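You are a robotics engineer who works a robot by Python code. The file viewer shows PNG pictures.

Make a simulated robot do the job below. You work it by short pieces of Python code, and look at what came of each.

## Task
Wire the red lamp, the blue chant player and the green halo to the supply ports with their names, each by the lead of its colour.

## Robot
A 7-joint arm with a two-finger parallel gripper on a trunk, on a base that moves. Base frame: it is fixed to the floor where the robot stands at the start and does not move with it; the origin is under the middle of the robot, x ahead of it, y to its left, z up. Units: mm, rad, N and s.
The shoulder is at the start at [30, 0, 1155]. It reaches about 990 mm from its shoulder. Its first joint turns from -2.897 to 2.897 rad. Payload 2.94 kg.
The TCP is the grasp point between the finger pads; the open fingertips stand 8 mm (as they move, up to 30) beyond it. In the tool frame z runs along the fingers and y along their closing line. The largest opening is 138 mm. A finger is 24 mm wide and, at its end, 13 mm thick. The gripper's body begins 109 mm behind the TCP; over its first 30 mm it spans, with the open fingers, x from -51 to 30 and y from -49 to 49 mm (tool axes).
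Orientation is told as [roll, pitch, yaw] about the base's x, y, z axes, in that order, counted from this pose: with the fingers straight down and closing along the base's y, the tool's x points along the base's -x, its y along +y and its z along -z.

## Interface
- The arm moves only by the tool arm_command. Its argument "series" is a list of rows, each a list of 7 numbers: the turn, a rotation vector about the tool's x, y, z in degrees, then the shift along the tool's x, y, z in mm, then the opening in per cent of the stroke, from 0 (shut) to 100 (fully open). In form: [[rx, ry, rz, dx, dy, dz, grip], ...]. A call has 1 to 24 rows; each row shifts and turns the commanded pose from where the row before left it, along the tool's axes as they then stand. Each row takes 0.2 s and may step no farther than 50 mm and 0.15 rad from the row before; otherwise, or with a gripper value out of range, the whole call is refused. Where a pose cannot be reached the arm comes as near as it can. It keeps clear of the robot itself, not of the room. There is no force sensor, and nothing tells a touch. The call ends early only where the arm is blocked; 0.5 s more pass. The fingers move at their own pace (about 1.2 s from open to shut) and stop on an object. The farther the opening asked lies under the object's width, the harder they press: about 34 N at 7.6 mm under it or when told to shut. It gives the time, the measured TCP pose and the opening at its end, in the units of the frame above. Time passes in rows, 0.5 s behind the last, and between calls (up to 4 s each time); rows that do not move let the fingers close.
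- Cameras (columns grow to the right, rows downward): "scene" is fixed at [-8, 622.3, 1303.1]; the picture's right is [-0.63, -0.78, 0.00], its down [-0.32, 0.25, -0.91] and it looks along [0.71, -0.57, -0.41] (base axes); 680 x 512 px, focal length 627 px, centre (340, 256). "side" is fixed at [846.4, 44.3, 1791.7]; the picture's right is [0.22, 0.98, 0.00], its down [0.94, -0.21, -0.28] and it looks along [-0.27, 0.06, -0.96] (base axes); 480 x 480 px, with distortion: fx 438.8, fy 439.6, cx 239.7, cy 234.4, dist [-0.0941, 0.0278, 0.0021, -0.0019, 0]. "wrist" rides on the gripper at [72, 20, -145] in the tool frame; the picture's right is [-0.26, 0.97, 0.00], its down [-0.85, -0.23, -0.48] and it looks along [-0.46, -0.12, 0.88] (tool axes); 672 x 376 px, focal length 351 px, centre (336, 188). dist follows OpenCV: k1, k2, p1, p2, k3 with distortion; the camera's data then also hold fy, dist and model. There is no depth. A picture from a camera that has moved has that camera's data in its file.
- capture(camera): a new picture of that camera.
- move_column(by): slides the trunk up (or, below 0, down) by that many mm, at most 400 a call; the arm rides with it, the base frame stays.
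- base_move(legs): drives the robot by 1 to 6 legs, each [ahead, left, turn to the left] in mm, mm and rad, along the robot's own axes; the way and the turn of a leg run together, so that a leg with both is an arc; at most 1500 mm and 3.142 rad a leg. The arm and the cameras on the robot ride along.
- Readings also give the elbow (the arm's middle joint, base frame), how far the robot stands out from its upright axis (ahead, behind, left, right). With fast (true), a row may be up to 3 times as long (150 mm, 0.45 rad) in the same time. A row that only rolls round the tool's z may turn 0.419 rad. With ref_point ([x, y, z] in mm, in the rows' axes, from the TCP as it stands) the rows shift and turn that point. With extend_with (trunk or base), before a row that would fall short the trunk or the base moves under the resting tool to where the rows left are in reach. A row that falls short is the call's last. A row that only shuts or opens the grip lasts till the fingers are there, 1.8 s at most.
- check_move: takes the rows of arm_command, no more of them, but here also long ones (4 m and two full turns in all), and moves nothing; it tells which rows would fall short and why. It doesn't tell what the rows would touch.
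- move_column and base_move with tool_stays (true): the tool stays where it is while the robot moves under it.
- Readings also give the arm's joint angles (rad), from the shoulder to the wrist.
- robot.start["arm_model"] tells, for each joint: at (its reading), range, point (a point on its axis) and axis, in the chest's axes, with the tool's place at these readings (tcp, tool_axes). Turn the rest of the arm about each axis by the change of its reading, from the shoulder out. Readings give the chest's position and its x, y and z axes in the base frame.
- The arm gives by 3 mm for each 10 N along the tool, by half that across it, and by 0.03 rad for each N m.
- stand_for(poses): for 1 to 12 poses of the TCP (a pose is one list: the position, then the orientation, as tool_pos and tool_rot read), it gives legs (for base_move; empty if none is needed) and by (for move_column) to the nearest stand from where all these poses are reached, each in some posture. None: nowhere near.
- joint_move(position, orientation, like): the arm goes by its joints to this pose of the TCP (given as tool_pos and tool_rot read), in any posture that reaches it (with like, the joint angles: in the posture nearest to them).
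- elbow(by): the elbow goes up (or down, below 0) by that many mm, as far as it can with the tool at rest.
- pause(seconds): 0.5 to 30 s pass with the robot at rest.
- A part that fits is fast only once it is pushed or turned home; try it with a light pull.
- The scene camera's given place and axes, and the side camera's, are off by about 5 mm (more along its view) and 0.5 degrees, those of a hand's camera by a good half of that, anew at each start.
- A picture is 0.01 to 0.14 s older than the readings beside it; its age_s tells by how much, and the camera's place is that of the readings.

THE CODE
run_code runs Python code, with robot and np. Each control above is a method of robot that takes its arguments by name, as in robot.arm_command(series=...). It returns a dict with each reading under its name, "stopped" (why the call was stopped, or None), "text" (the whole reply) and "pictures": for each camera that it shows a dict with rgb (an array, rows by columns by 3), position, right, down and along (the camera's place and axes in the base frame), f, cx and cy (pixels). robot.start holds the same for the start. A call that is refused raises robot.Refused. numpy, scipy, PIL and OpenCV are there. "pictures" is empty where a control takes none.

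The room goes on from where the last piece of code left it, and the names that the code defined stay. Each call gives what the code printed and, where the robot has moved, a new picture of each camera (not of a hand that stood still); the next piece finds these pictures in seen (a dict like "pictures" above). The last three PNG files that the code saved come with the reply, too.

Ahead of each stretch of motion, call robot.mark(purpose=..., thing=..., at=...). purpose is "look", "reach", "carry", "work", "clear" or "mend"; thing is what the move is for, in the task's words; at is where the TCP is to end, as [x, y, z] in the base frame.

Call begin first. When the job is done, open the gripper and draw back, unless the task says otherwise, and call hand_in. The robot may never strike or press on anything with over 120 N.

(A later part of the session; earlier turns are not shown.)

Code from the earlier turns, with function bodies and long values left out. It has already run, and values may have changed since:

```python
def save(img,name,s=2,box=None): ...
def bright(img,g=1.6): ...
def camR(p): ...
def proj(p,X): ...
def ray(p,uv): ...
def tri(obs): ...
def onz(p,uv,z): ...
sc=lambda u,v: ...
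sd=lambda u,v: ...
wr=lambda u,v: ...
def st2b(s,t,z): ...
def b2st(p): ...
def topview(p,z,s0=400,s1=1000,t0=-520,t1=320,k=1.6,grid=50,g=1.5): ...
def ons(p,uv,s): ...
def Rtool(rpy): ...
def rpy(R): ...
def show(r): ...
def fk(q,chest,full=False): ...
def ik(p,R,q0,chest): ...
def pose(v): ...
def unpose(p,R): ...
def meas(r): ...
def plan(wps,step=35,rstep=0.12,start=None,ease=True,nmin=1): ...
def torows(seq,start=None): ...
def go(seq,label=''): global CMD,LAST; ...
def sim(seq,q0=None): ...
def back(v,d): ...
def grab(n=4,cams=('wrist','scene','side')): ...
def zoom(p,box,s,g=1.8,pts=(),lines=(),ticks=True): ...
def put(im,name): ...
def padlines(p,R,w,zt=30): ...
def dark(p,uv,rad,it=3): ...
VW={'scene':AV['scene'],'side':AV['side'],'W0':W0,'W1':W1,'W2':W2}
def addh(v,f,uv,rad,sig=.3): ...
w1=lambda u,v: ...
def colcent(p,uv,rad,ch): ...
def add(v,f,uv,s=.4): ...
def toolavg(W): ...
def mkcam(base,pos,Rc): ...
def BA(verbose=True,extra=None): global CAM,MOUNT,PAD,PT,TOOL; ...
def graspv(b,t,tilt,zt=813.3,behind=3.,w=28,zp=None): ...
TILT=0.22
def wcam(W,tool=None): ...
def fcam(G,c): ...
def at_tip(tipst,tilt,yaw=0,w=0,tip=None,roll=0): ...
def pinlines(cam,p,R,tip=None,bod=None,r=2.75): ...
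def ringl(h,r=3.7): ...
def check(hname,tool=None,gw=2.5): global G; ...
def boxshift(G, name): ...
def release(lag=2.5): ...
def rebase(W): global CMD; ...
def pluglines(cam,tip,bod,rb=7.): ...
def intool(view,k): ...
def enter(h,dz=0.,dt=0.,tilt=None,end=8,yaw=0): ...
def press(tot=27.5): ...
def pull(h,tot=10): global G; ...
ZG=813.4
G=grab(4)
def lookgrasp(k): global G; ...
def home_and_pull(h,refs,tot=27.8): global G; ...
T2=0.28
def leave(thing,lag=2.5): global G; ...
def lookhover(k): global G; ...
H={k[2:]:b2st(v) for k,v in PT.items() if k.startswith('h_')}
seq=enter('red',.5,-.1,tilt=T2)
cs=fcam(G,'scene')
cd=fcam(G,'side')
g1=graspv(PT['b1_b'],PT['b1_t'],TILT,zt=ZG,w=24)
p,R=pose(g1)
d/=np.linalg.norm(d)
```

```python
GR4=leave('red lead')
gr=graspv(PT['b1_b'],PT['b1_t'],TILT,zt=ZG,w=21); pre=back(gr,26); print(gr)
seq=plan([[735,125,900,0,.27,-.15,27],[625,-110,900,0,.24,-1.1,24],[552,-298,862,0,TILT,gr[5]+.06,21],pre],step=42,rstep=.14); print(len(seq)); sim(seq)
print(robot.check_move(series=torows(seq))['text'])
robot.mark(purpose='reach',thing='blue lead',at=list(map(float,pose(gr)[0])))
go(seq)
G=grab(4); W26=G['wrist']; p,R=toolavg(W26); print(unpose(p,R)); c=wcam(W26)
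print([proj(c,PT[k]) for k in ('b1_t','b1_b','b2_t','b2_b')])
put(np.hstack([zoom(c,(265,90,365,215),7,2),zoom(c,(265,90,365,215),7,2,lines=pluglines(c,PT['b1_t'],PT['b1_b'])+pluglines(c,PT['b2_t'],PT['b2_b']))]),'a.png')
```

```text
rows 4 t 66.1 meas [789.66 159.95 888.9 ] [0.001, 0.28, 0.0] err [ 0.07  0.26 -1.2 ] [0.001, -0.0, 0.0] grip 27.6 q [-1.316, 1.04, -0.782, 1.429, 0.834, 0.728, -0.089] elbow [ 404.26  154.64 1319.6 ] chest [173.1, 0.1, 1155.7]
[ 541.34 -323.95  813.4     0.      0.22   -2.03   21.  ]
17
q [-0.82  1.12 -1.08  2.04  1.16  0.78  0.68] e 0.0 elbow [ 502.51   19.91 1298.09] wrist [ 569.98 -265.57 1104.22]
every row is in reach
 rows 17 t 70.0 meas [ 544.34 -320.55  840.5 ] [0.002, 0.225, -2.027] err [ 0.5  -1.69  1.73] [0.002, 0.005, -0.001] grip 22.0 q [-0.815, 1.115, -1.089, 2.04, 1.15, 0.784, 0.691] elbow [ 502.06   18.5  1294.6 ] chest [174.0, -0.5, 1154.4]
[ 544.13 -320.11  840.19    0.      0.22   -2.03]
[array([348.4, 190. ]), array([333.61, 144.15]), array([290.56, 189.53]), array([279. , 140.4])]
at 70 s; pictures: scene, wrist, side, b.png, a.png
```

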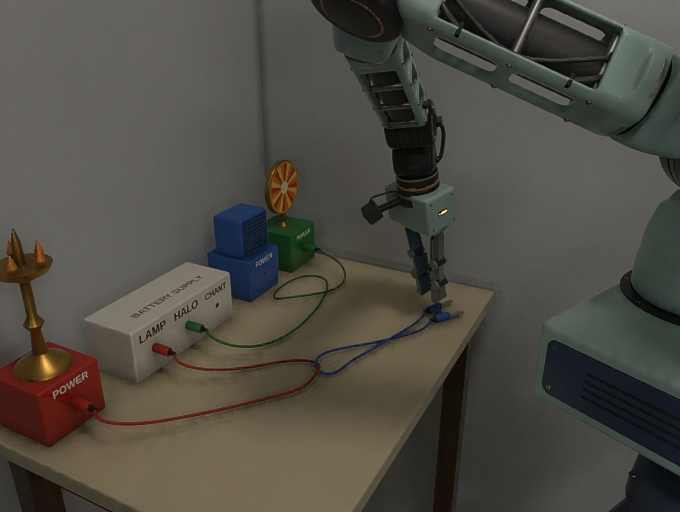

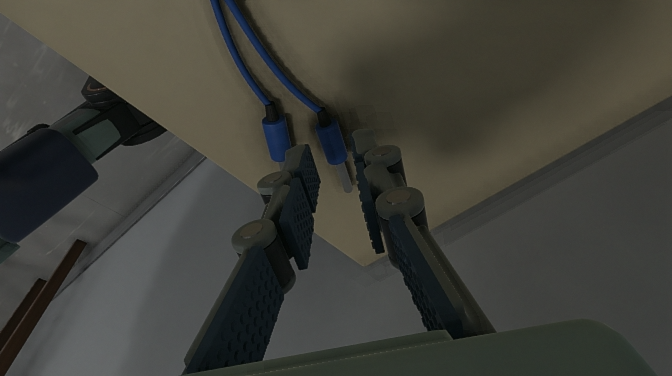

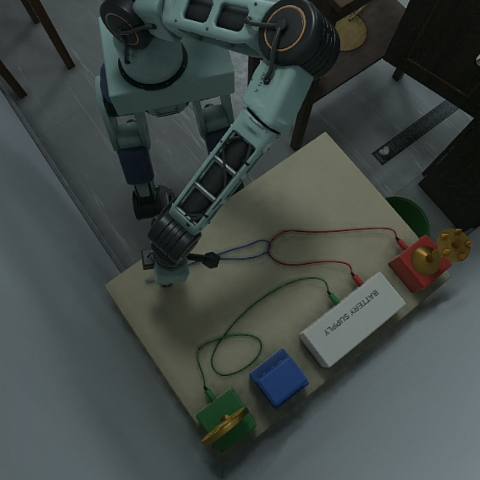

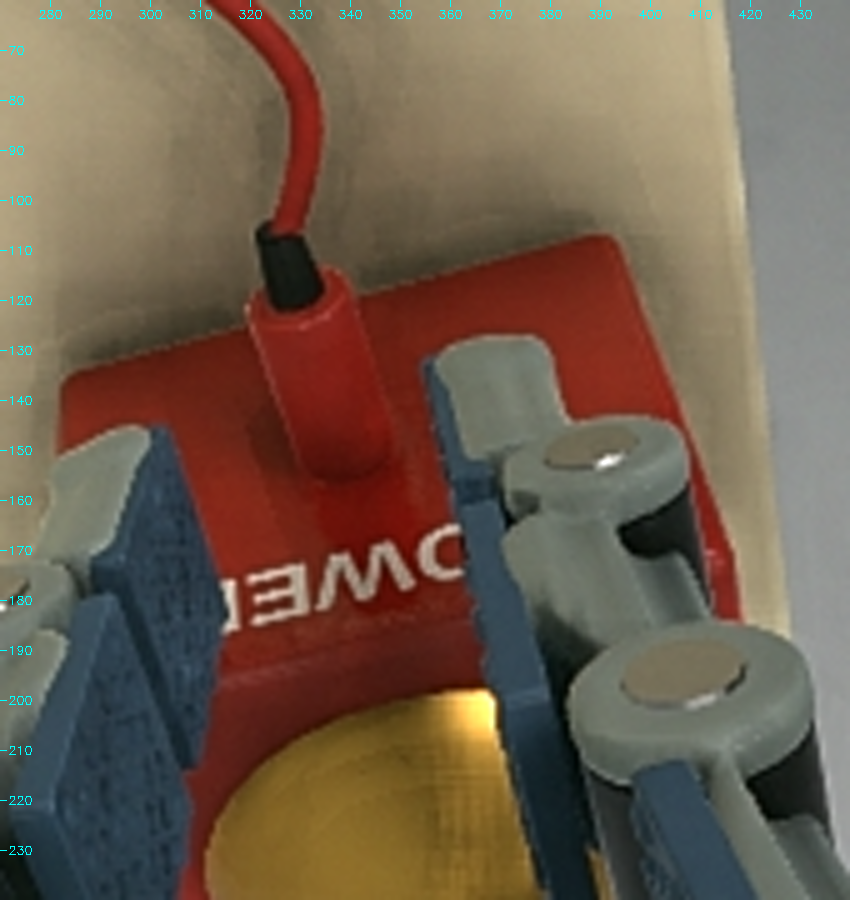

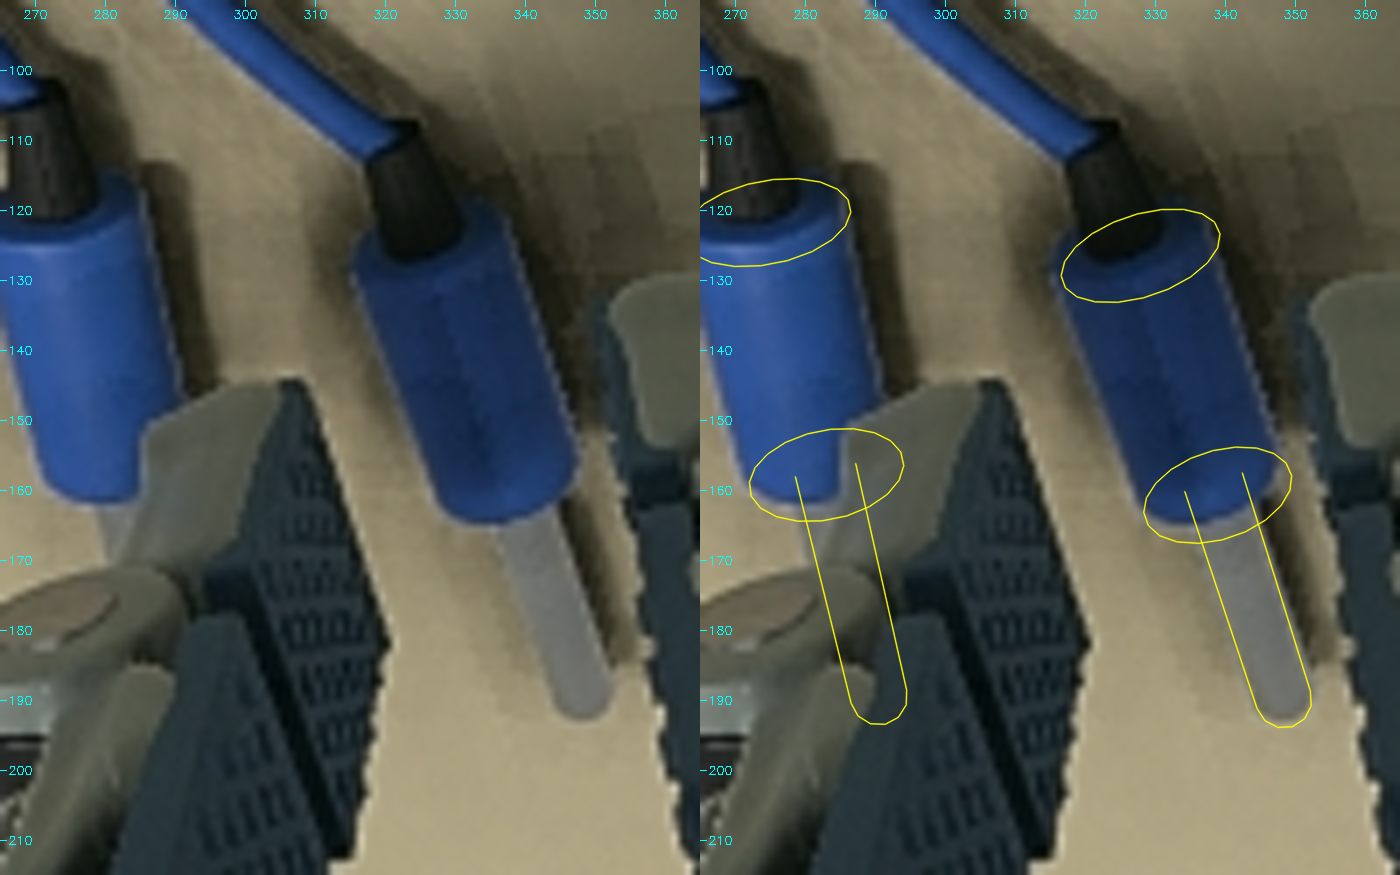

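```python
VW['W26']=W26
add('W26','b1_t',(348.2,188.6),.5); add('W26','b1_b',(332.2,142.0),.6); add('W26','b2_b',(277.6,138.2),.6)
BA(('b1','b2'))
CMD=np.r_[unpose(*TOOL['W26']),21]
gr=graspv(PT['b1_b'],PT['b1_t'],TILT,zt=ZG-.3,w=21,behind=2.7); gr[:3]+=b2st(pose(gr)[1][:,1]*1.3); print(CMD,gr)
go(plan([gr],step=12))
W27=lookgrasp('b1')
```

```text
cost 35.33190594099655 scene [  7.84  -3.98 -10.91  -1.57  -0.26   3.43] side [ 0.02  0.93  0.73  0.97 -1.43 -4.01] 
mount [ 1.93  1.38 -3.59 -1.9   0.66  0.9 ] [0.4  0.32 1.25 1.47 1.42 1.06] pad [11.94 14.45 28.85]
b1_b [ 537.48 -330.85  787.14] [0.51 0.62 1.37]
b1_t [ 520.58 -366.51  787.41] [0.52 0.96 1.67]
b2_b [ 515.18 -306.22  787.17] [0.52 0.58 1.37]
b2_t [ 491.87 -338.96  787.  ] [0.98 1.14 1.79]
big []
view corr {'W22': [0.2, 0.3, 0.1, 0.2, -0.0, 0.0], 'W23': [-0.3, -0.0, 0.1, -0.0, -0.1, 0.0], 'W24': [-0.4, 0.3, -0.3, -0.2, 0.3, -0.2], 'W26': [0.0, -0.4, 0.2, 0.0, -0.2, -0.0]}
[ 543.97 -320.5   840.43    0.      0.22   -2.03   21.  ] [ 542.3  -323.72  813.1     0.      0.22   -2.01   21.  ]
 rows 4 t 71.0 meas [ 543.63 -323.41  811.4 ] [-0.01, 0.22, -2.007] err [ 1.33  0.31 -1.7 ] [-0.01, -0.0, 0.006] grip 22.0 q [-0.768, 1.148, -1.023, 2.023, 1.194, 0.74, 0.646] elbow [ 511.94    7.93 1284.6 ] chest [174.2, -0.5, 1154.4]
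[ 542.94 -323.28  812.38   -0.01    0.22   -2.01]
pred [349.43 215.3 ] [333.09 166.24]
at 71 s; pictures: scene, wrist, side, a.png
```

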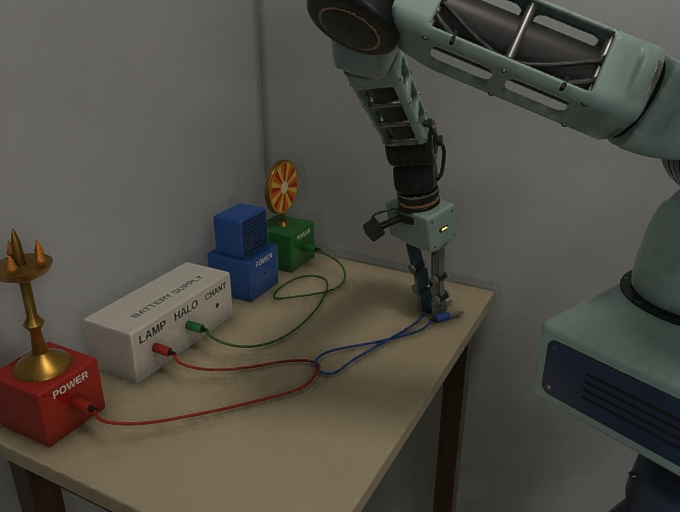

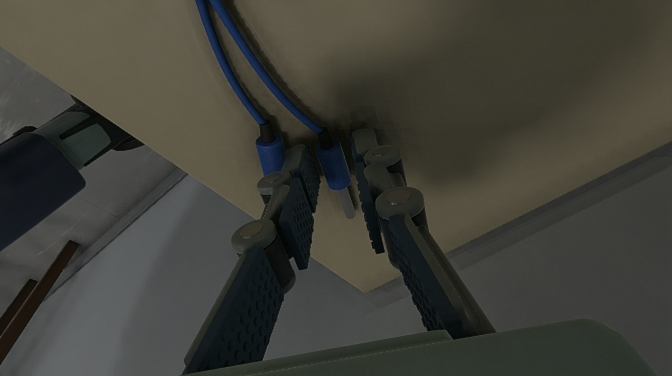

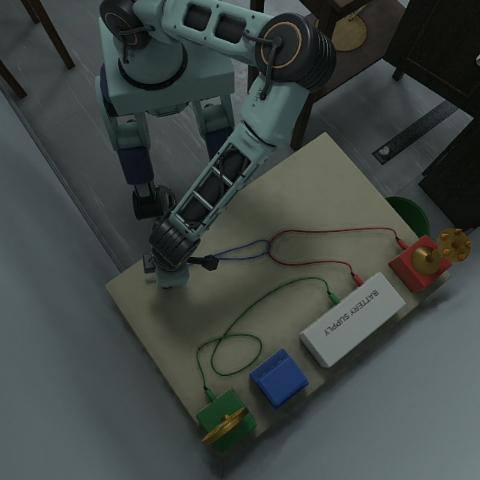

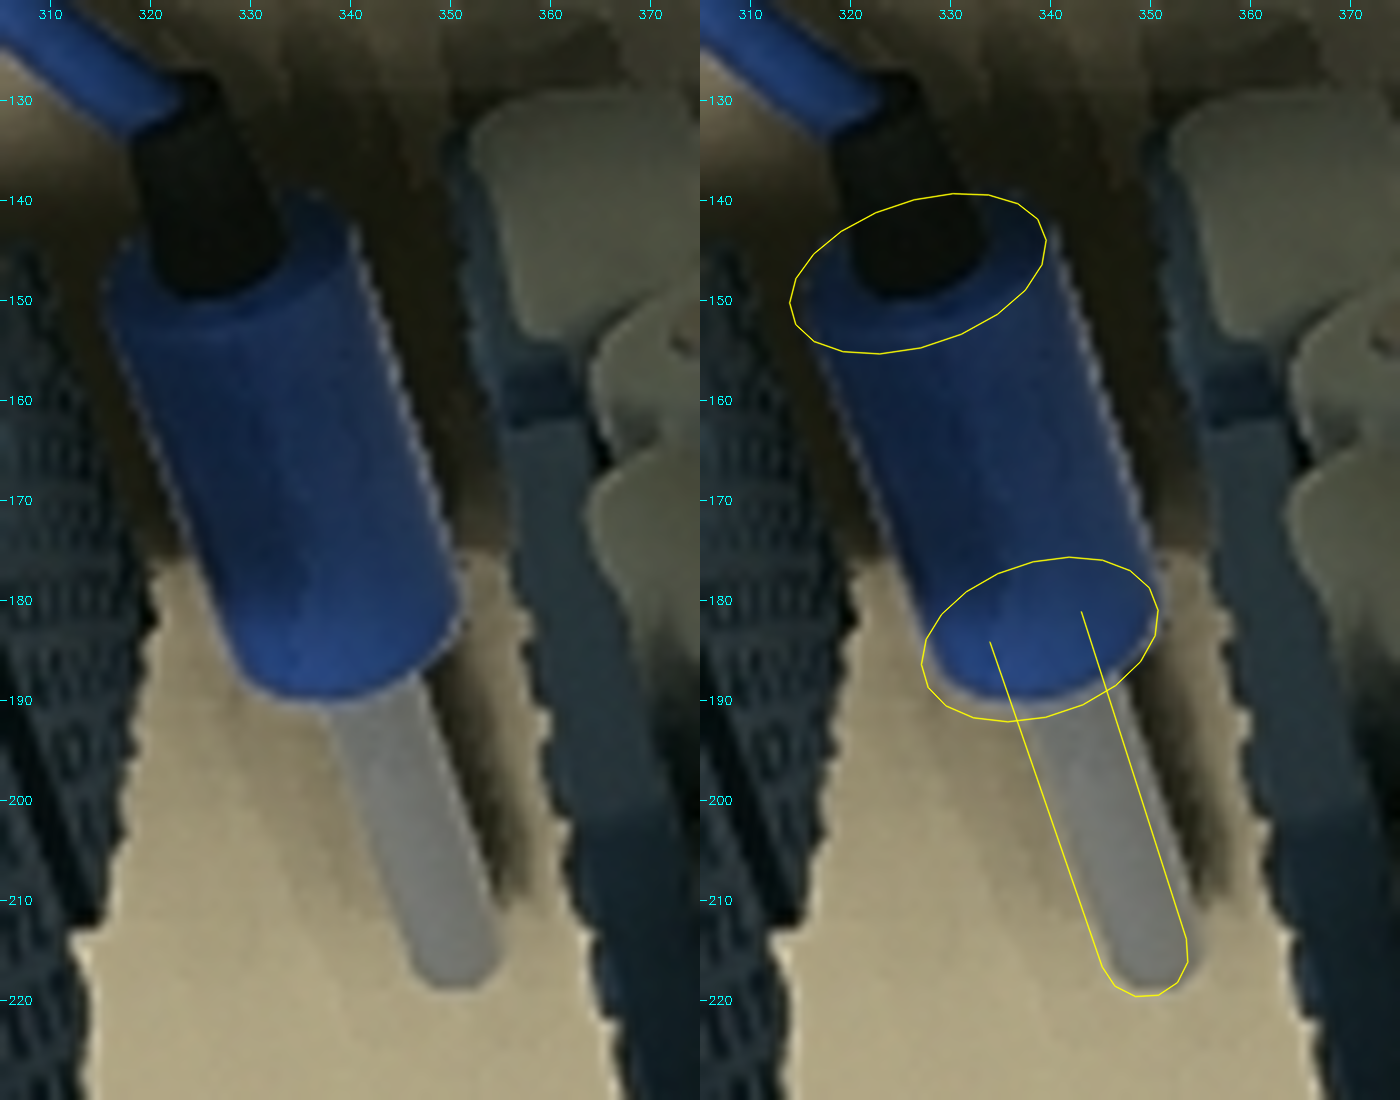

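```python
VW['W27']=W27
add('W27','b1_t',(350.6,214.6),.5); add('W27','b1_b',(333.7,164.7),.6)
BA(('h_C','b1'))
TIP,BOD=intool('W27','b1')
CMD=np.r_[unpose(*TOOL['W27']),0]; TG=CMD[4]
r=go([CMD.copy()])
assert 12<r['grip_width']<16
H={k[2:]:b2st(v) for k,v in PT.items() if k.startswith('h_')}
pre=at_tip(H['CHANT']+[-22,7,2],TILT); print(pre)
seq=plan([CMD+[5,2,30,0,0,.1,0],[630,-255,868,0,TILT,-1.15,0],[722,-140,860,0,TILT,-.2,0],pre],step=30,rstep=.135); print(len(seq)); sim(seq)
print(robot.check_move(series=torows(seq))['text'])
robot.mark(purpose='carry',thing='blue lead',at=list(map(float,pose(pre)[0])))
r=go(seq)
W28=check('CHANT')
put(topview(fcam(G,'side'),783,450,900,-470,230,2),'c.png')
```

```text
cost 36.41745390765182 scene [  7.83  -4.16 -11.1   -1.63  -0.03   3.4 ] side [ 0.04  0.97  0.55  0.98 -1.44 -3.68] 
mount [ 1.92  1.33 -3.55 -1.93  0.51  0.96] [0.4  0.32 1.25 1.47 1.41 1.06] pad [11.94 14.46 28.89]
b1_b [ 537.75 -330.66  787.04] [0.41 0.53 1.37]
b1_t [ 520.84 -366.68  787.25] [0.43 0.93 1.62]
h_CHANT [ 825.09 -119.79  819.9 ] [0.59 0.4  1.33]
big []
view corr {'W23': [-0.2, 0.0, 0.1, -0.0, -0.1, 0.0], 'W24': [-0.4, 0.3, -0.4, -0.2, 0.3, -0.2], 'W26': [0.2, -0.3, 0.2, -0.1, -0.2, -0.1], 'W27': [-0.3, -0.2, 0.2, 0.1, -0.0, 0.1]}
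in tool [-41.78  -0.98  35.27] [-2.9  -0.99 26.8 ] [ 542.54 -323.33  812.55   -0.01    0.22   -2.01]
 rows 1 t 71.9 meas [ 543.58 -323.28  811.6 ] [-0.006, 0.218, -2.011] err [ 1.04  0.05 -0.95] [0.003, -0.002, -0.003] grip 13.9 q [-0.768, 1.148, -1.023, 2.025, 1.196, 0.74, 0.646] elbow [ 511.94    7.93 1284.6 ] chest [174.1, -0.5, 1154.4]
[ 754.62 -112.79  847.21    0.      0.22    0.      0.  ]
17
q [-0.8   0.91 -0.61  1.74  0.96  0.57 -0.79] e 0.0 elbow [ 472.64   12.6  1354.22] wrist [ 695.27 -112.77 1112.65]
every row is in reach
 rows 17 t 75.8 meas [ 755.81 -110.48  848.5 ] [-0.001, 0.231, 0.003] err [1.19 2.32 1.29] [-0.001, 0.011, 0.003] grip 13.9 q [-0.799, 0.904, -0.602, 1.742, 0.977, 0.557, -0.805] elbow [ 471.04   14.54 1359.5 ] chest [172.9, 0.4, 1155.9]
tool [ 756.   -110.27  848.33    0.      0.23    0.  ] tip-hole [-20.31   9.61   3.72]
at 76 s; pictures: scene, wrist, side, a.png, b.png, c.png
```

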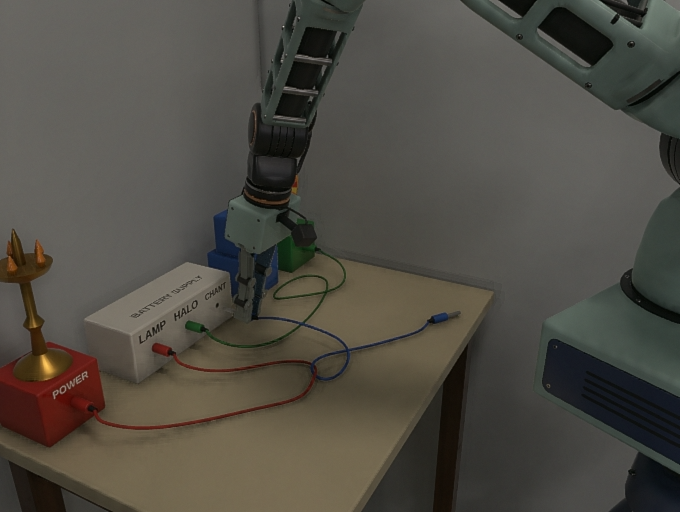

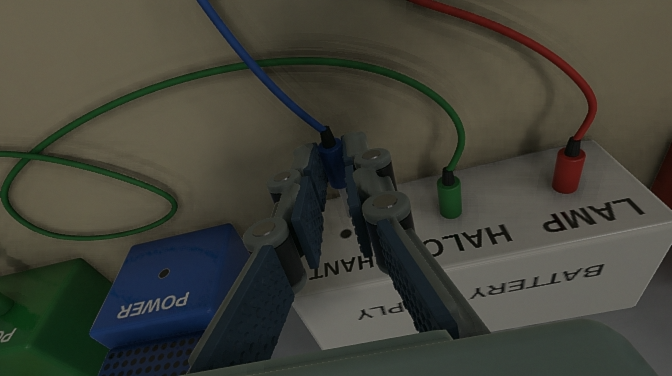

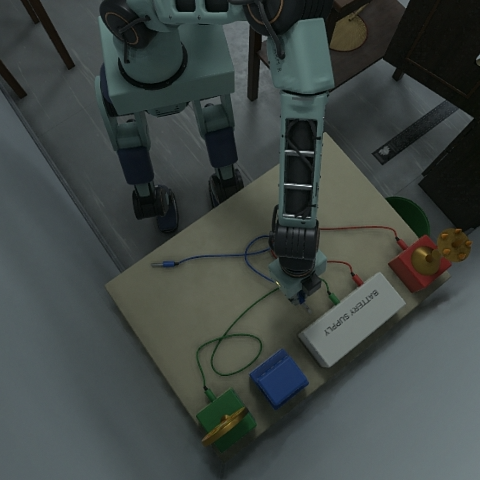

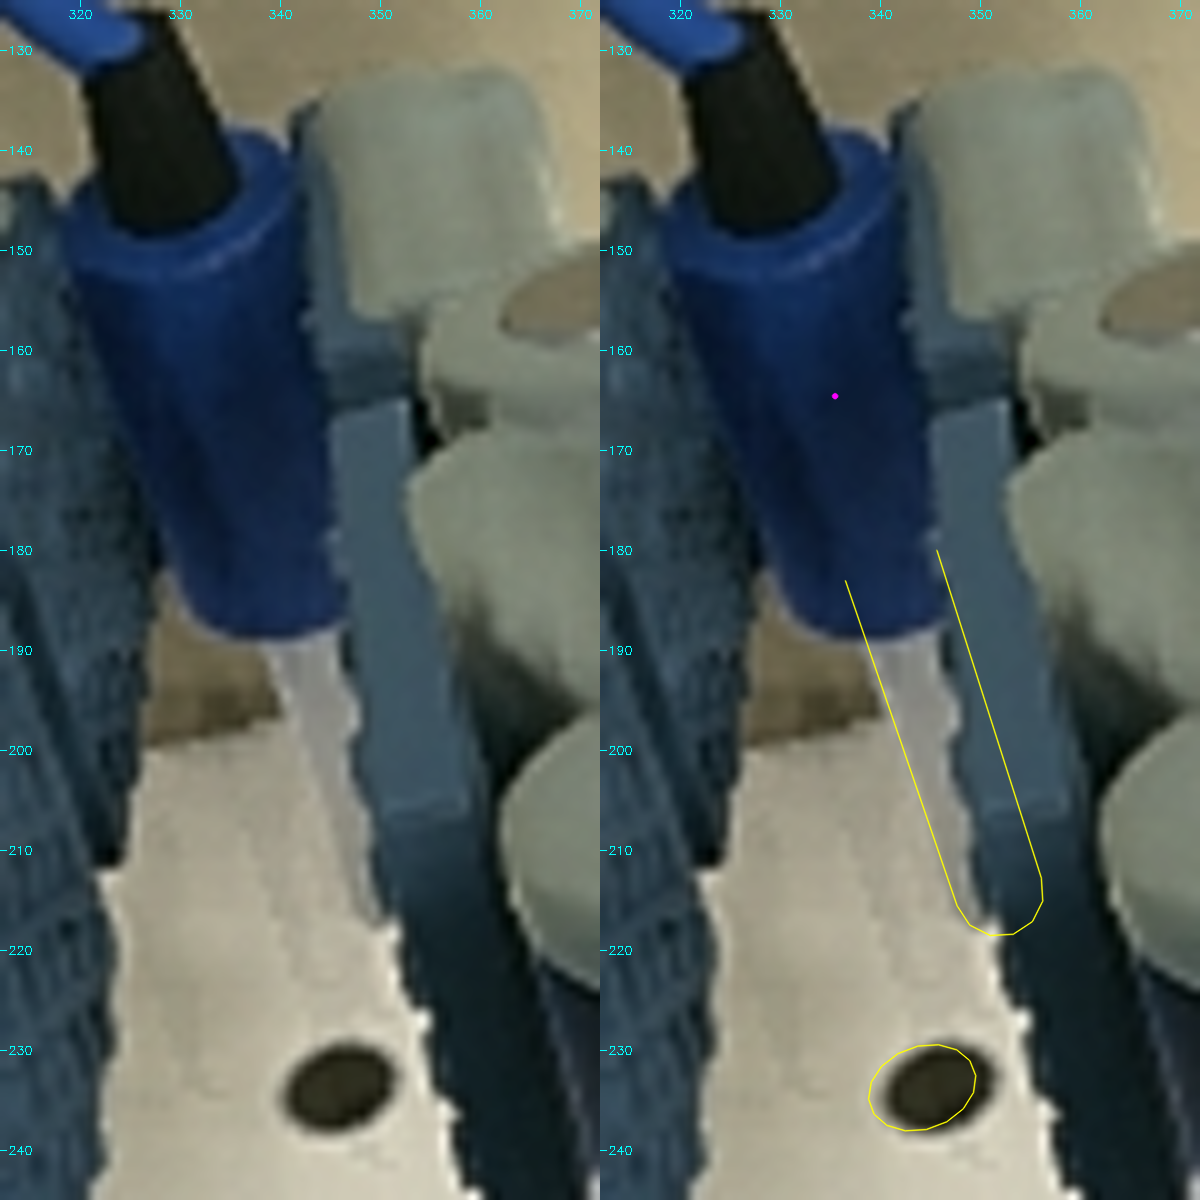

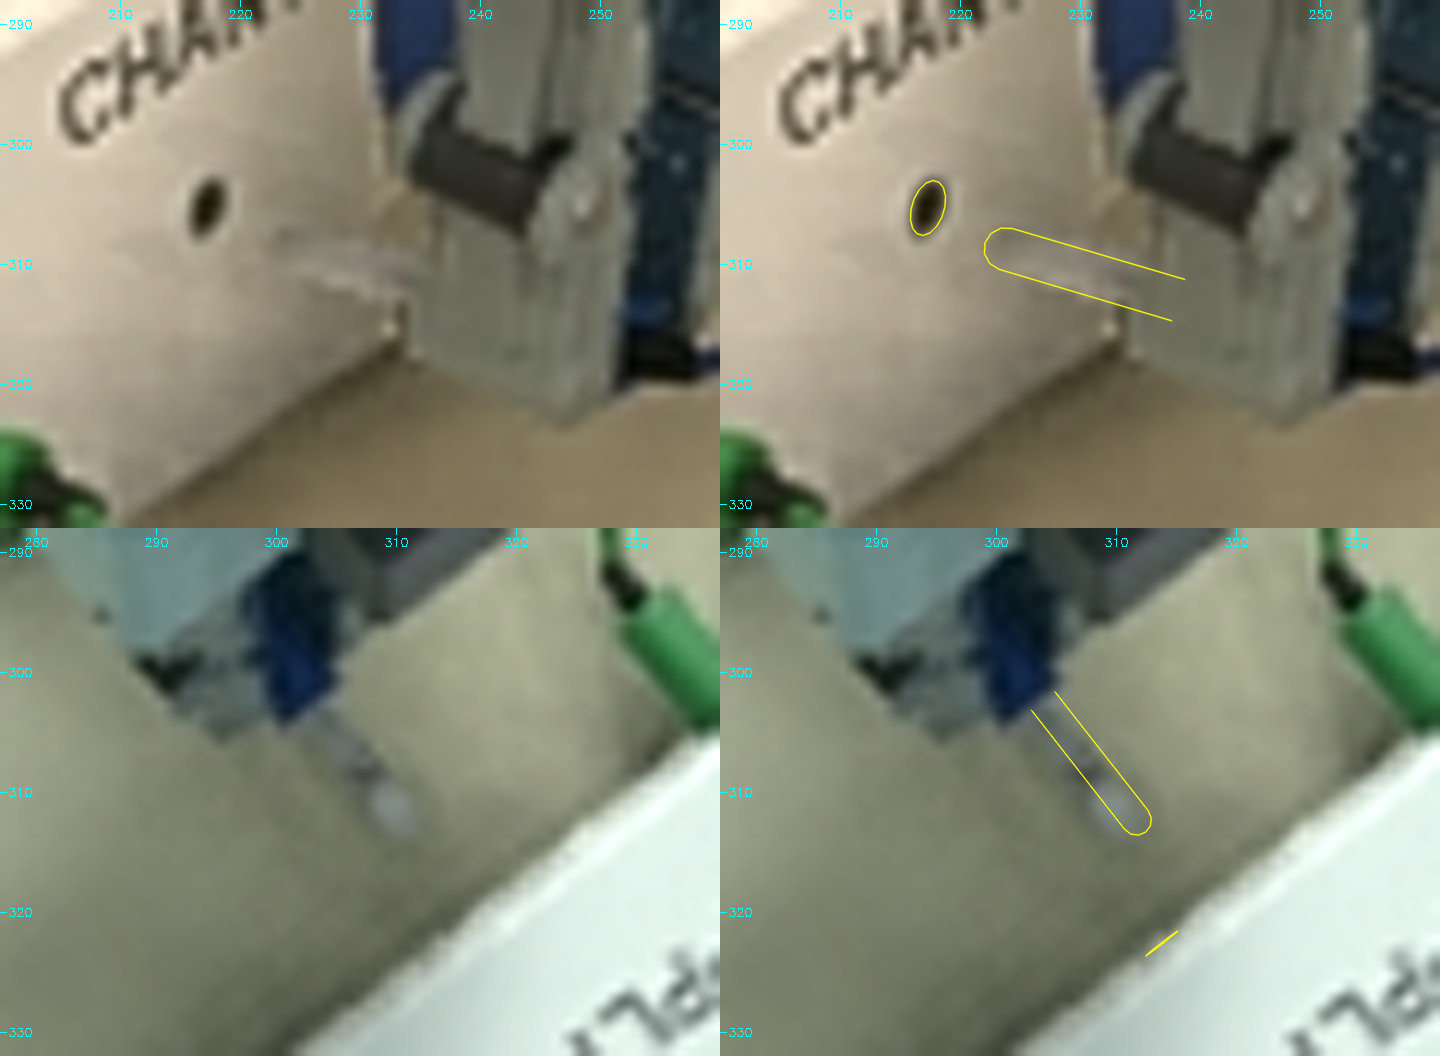

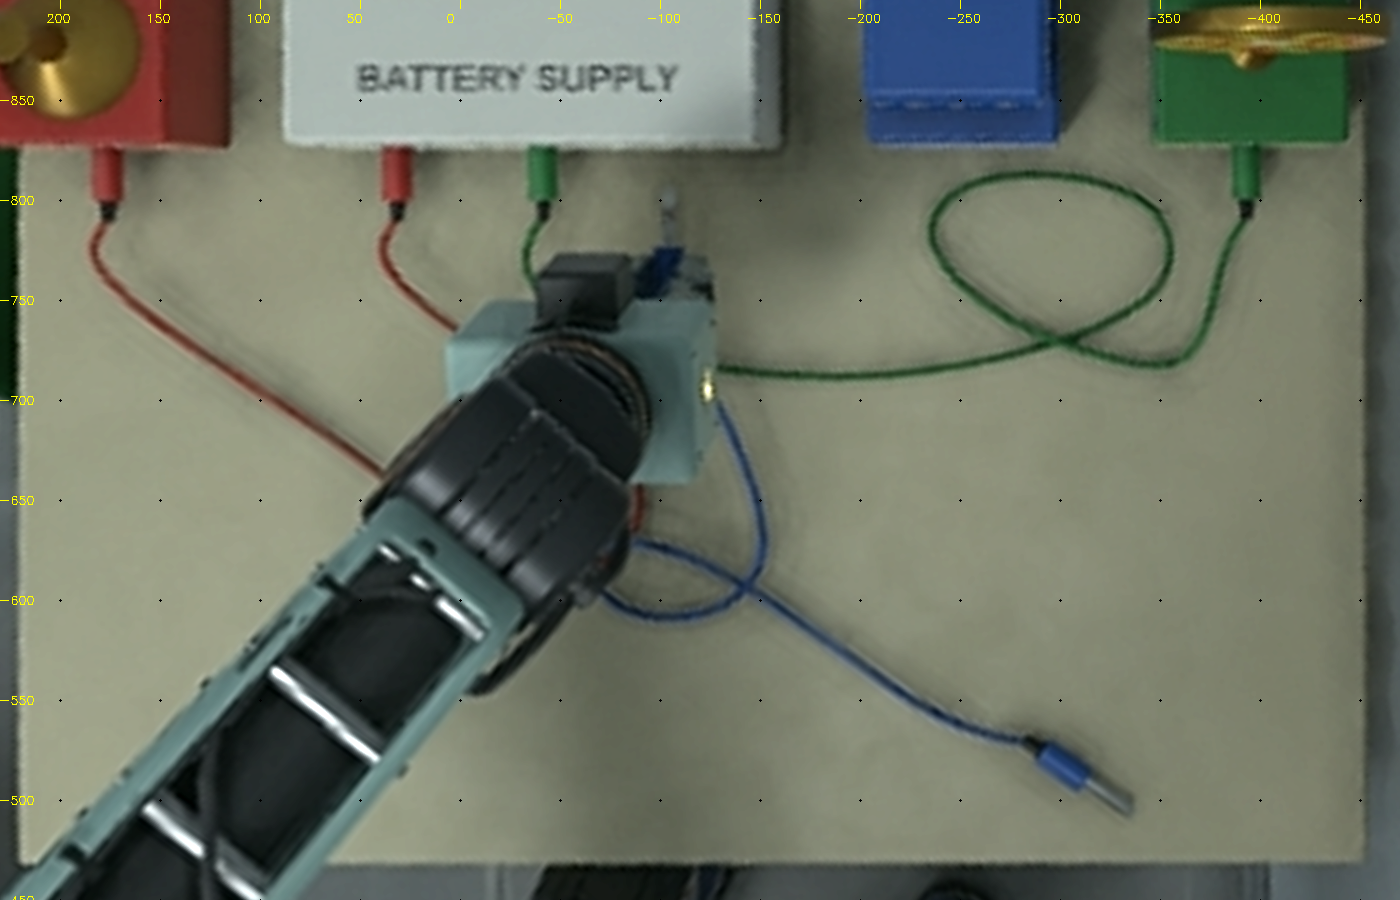

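```python
VW['W28']=W28
for h,rad in (('h_CHANT',7),('h_blue',8)): addh('W28',h,proj(wcam(W28),PT[h])+[1.5,0],rad)
BA('h_')
TIP,BOD=intool('W27','b1')
H={k[2:]:b2st(v) for k,v in PT.items() if k.startswith('h_')}
CMD=np.r_[unpose(*TOOL['W28']),0]; print(CMD, b2st(TOOL['W28'][0]+TOOL['W28'][1]@TIP)-H['CHANT'])
seq=enter('CHANT',.6,-.1)
robot.mark(purpose='work',thing='blue lead',at=list(map(float,pose(at_tip(H['CHANT']+[27.5,0,0],TILT))[0])))
go(seq)
W29=check('CHANT')
```

```text
W28 h_CHANT [345.7  233.73] [346.04 233.85]
W28 h_blue [163.72 273.64] [164.09 273.47]
cost 38.33090870224498 scene [  7.62  -4.28 -10.97  -1.47   0.28   3.51] side [ 0.05  0.99  0.56  0.99 -1.47 -3.53] 
mount [ 1.95  1.26 -3.53 -2.    0.25  1.16] [0.4  0.32 1.24 1.46 1.41 1.01] pad [11.95 14.47 28.96]
h_CHANT [ 825.14 -119.55  819.9 ] [0.49 0.35 1.32]
h_HALO [825.05 -49.75 819.87] [0.44 0.33 1.32]
h_LAMP [825.1   20.08 819.77] [0.34 0.34 1.3 ]
h_blue [ 825.55 -254.44  819.65] [0.37 0.38 1.29]
h_green [ 825.91 -389.61  819.75] [0.61 0.41 1.31]
h_red [824.79 159.96 819.92] [0.39 0.44 1.29]
big []
view corr {'W24': [-0.4, 0.4, -0.4, -0.2, 0.3, -0.3], 'W26': [0.2, -0.3, 0.2, -0.1, -0.2, -0.1], 'W27': [-0.3, -0.2, 0.1, 0.1, -0.0, 0.1], 'W28': [-0.0, -0.9, 0.0, 0.6, 0.0, 0.3]}
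in tool [-41.74  -0.99  35.28] [-2.88 -1.01 26.86] [ 542.57 -323.32  812.53   -0.01    0.22   -2.01]
[ 755.63 -111.08  848.37   -0.      0.23    0.      0.  ] [-20.77   8.53   3.74]
 rows 7 t 77.4 meas [ 784.39 -119.76  845.9 ] [0.002, 0.215, 0.004] err [-0.31 -0.1   0.08] [0.002, -0.005, 0.004] grip 13.9 q [-0.77, 0.976, -0.623, 1.604, 0.932, 0.639, -0.738] elbow [ 487.73   10.26 1332.2 ] chest [172.7, 0.6, 1155.9]
tool [ 783.78 -119.67  845.73    0.      0.22    0.  ] tip-hole [6.96 0.13 0.31]
at 78 s; pictures: scene, wrist, side, a.png, b.png
```

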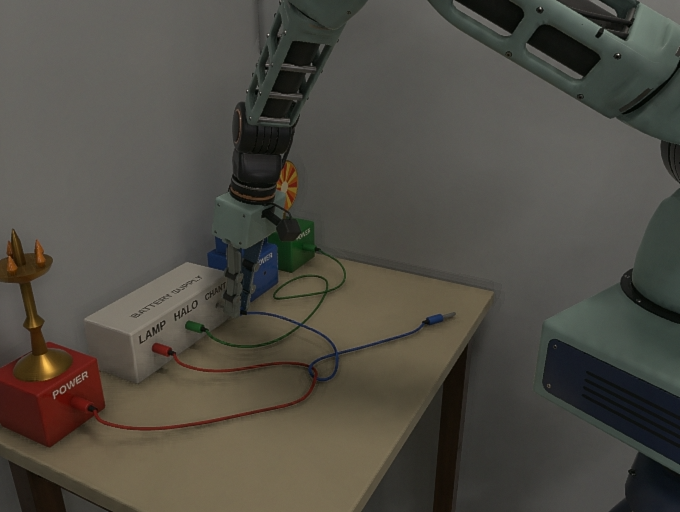

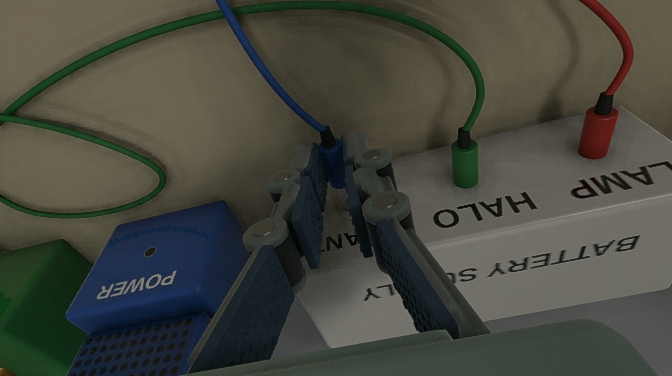

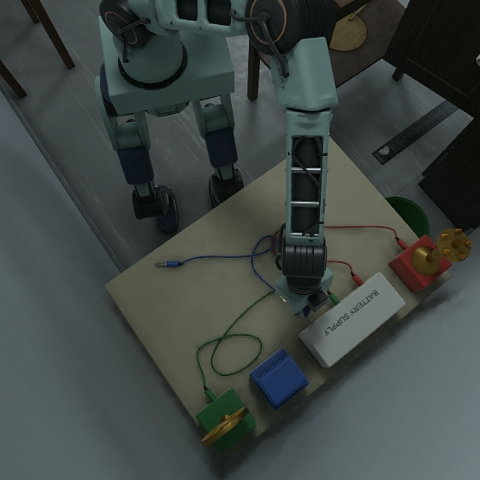

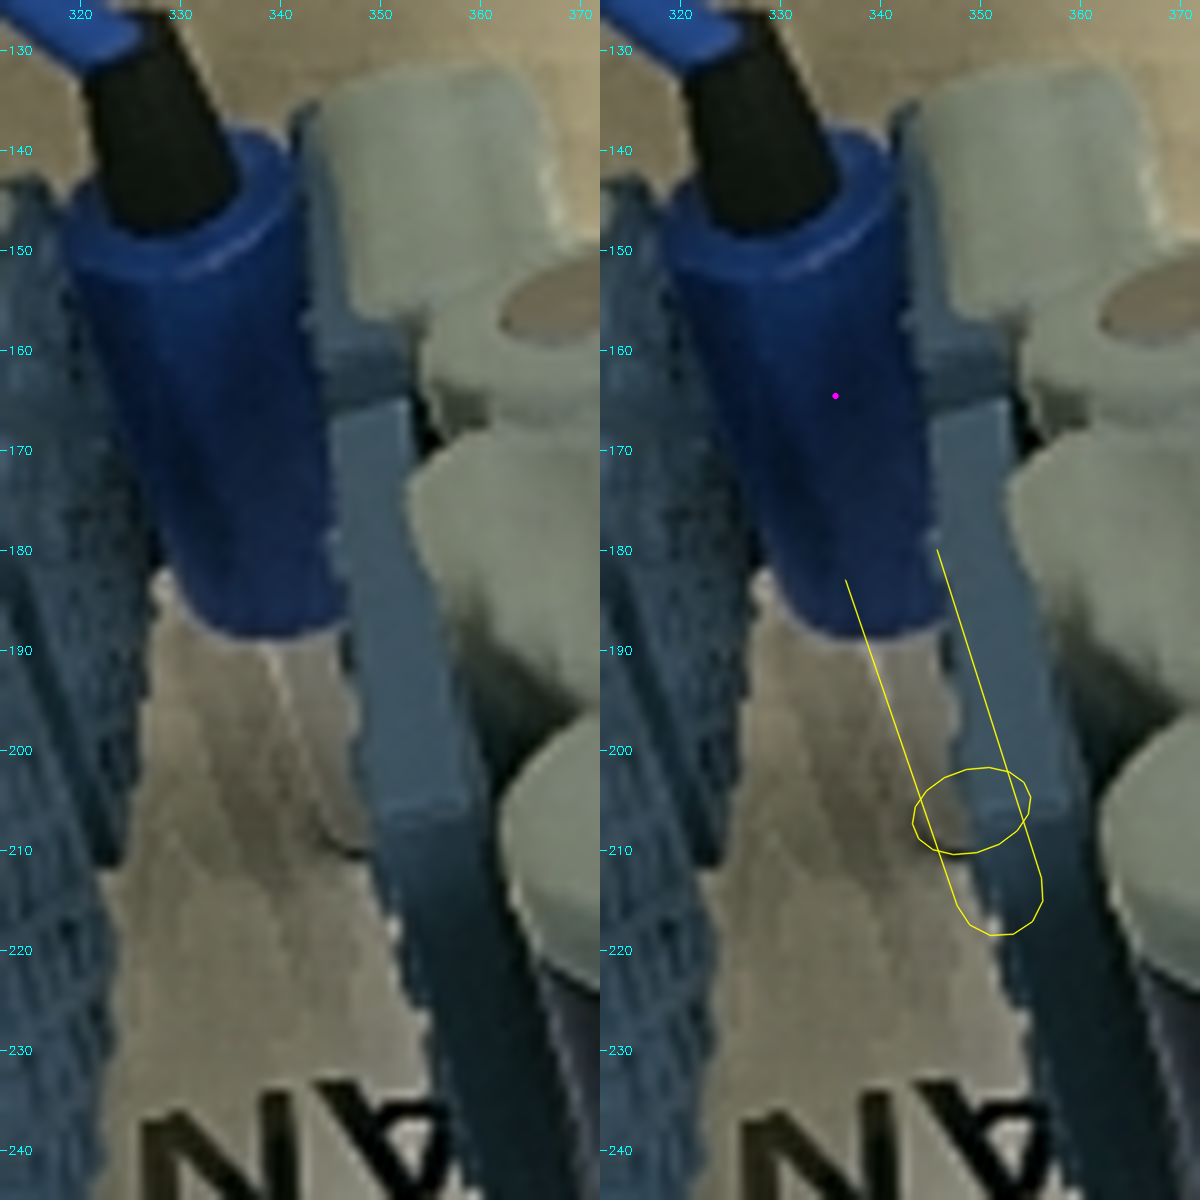

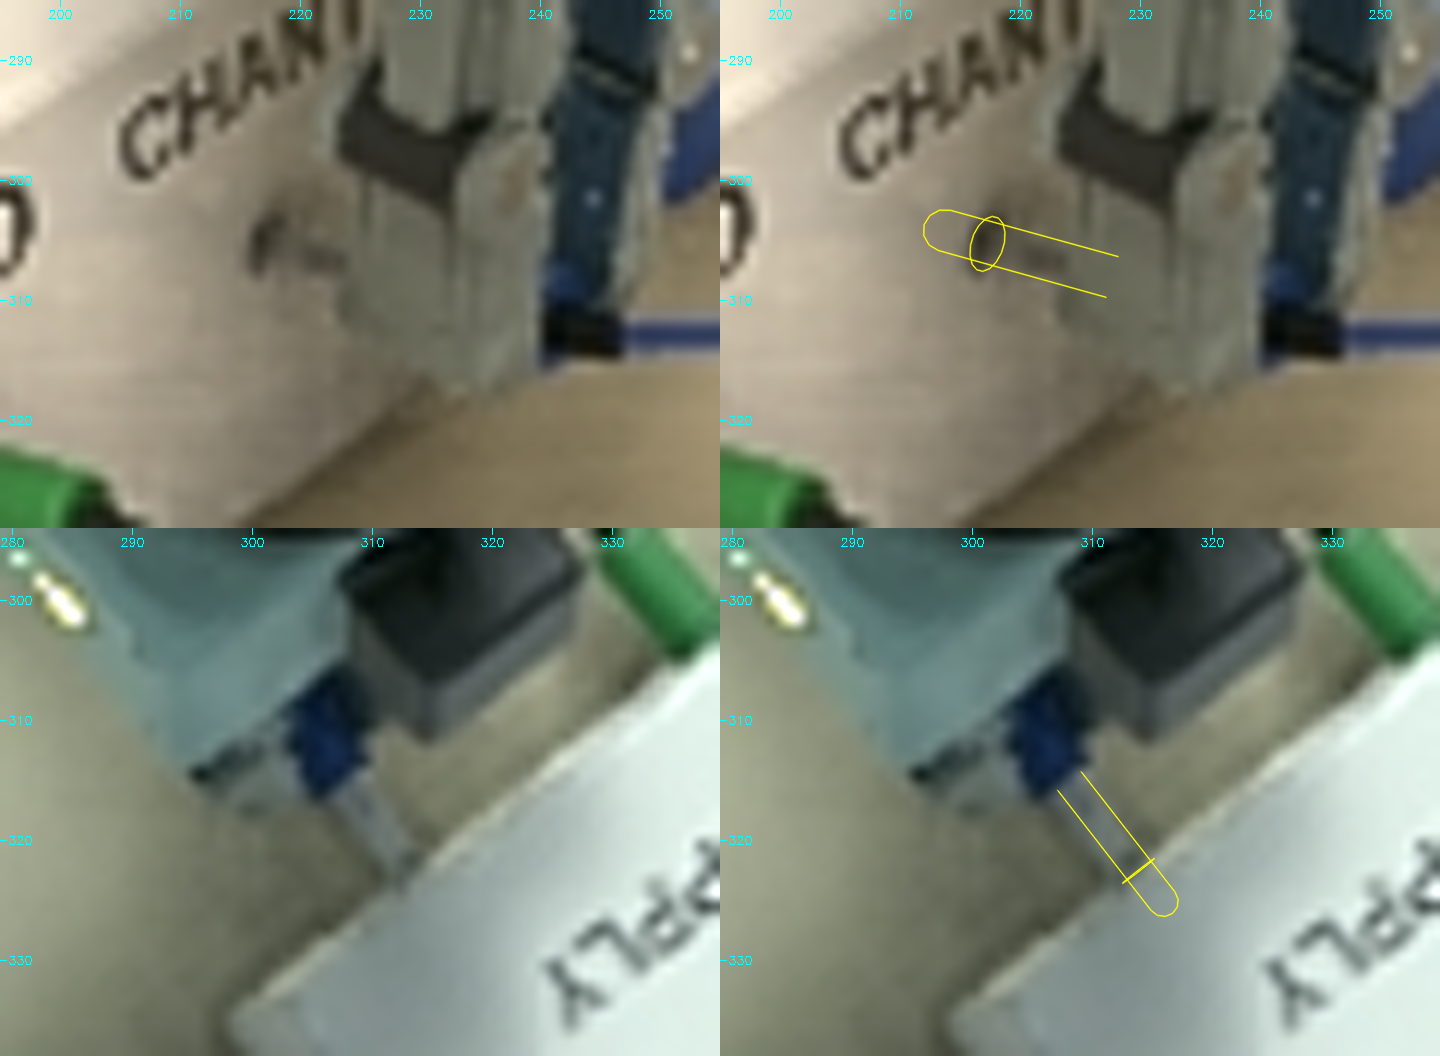

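```python
home_and_pull('CHANT',['blue'],28.5)
cs=fcam(G,'scene'); cd=fcam(G,'side')
put(np.vstack([zoom(cs,(360,300,470,350),11,2),zoom(cd,(140,240,250,290),11,1.7)]),'c.png')
```

```text
rows 7 t 79.1 meas [ 804.97 -119.41  845.5 ] [0.006, 0.201, 0.001] err [-8.23  0.25 -0.32] [0.006, -0.019, 0.001] grip 13.9 q [-0.768, 1.04, -0.663, 1.484, 0.923, 0.726, -0.679] elbow [ 497.3     9.67 1313.4 ] chest [171.5, -0.8, 1155.4]
tool [ 804.94 -119.41  845.18    0.01    0.2     0.  ] tip-hole [27.74  0.42 -0.96]
depth 27.744097875366606 lag 8.262343919707178
 rows 3 t 79.9 meas [ 804.68 -119.82  844.6 ] [0.001, 0.216, 0.003] err [ 2.54 -0.17 -1.22] [0.001, -0.004, 0.003] grip 13.9 q [-0.77, 1.021, -0.651, 1.52, 0.937, 0.686, -0.705] elbow [ 494.7     9.72 1321.9 ] chest [174.2, 0.8, 1154.4]
tip-hole [27.62 -0.11 -0.99]
[array([130.2 , 232.25])]
[array([130.47, 231.92])]
at 80 s; pictures: scene, wrist, side, a.png, b.png, c.png
```

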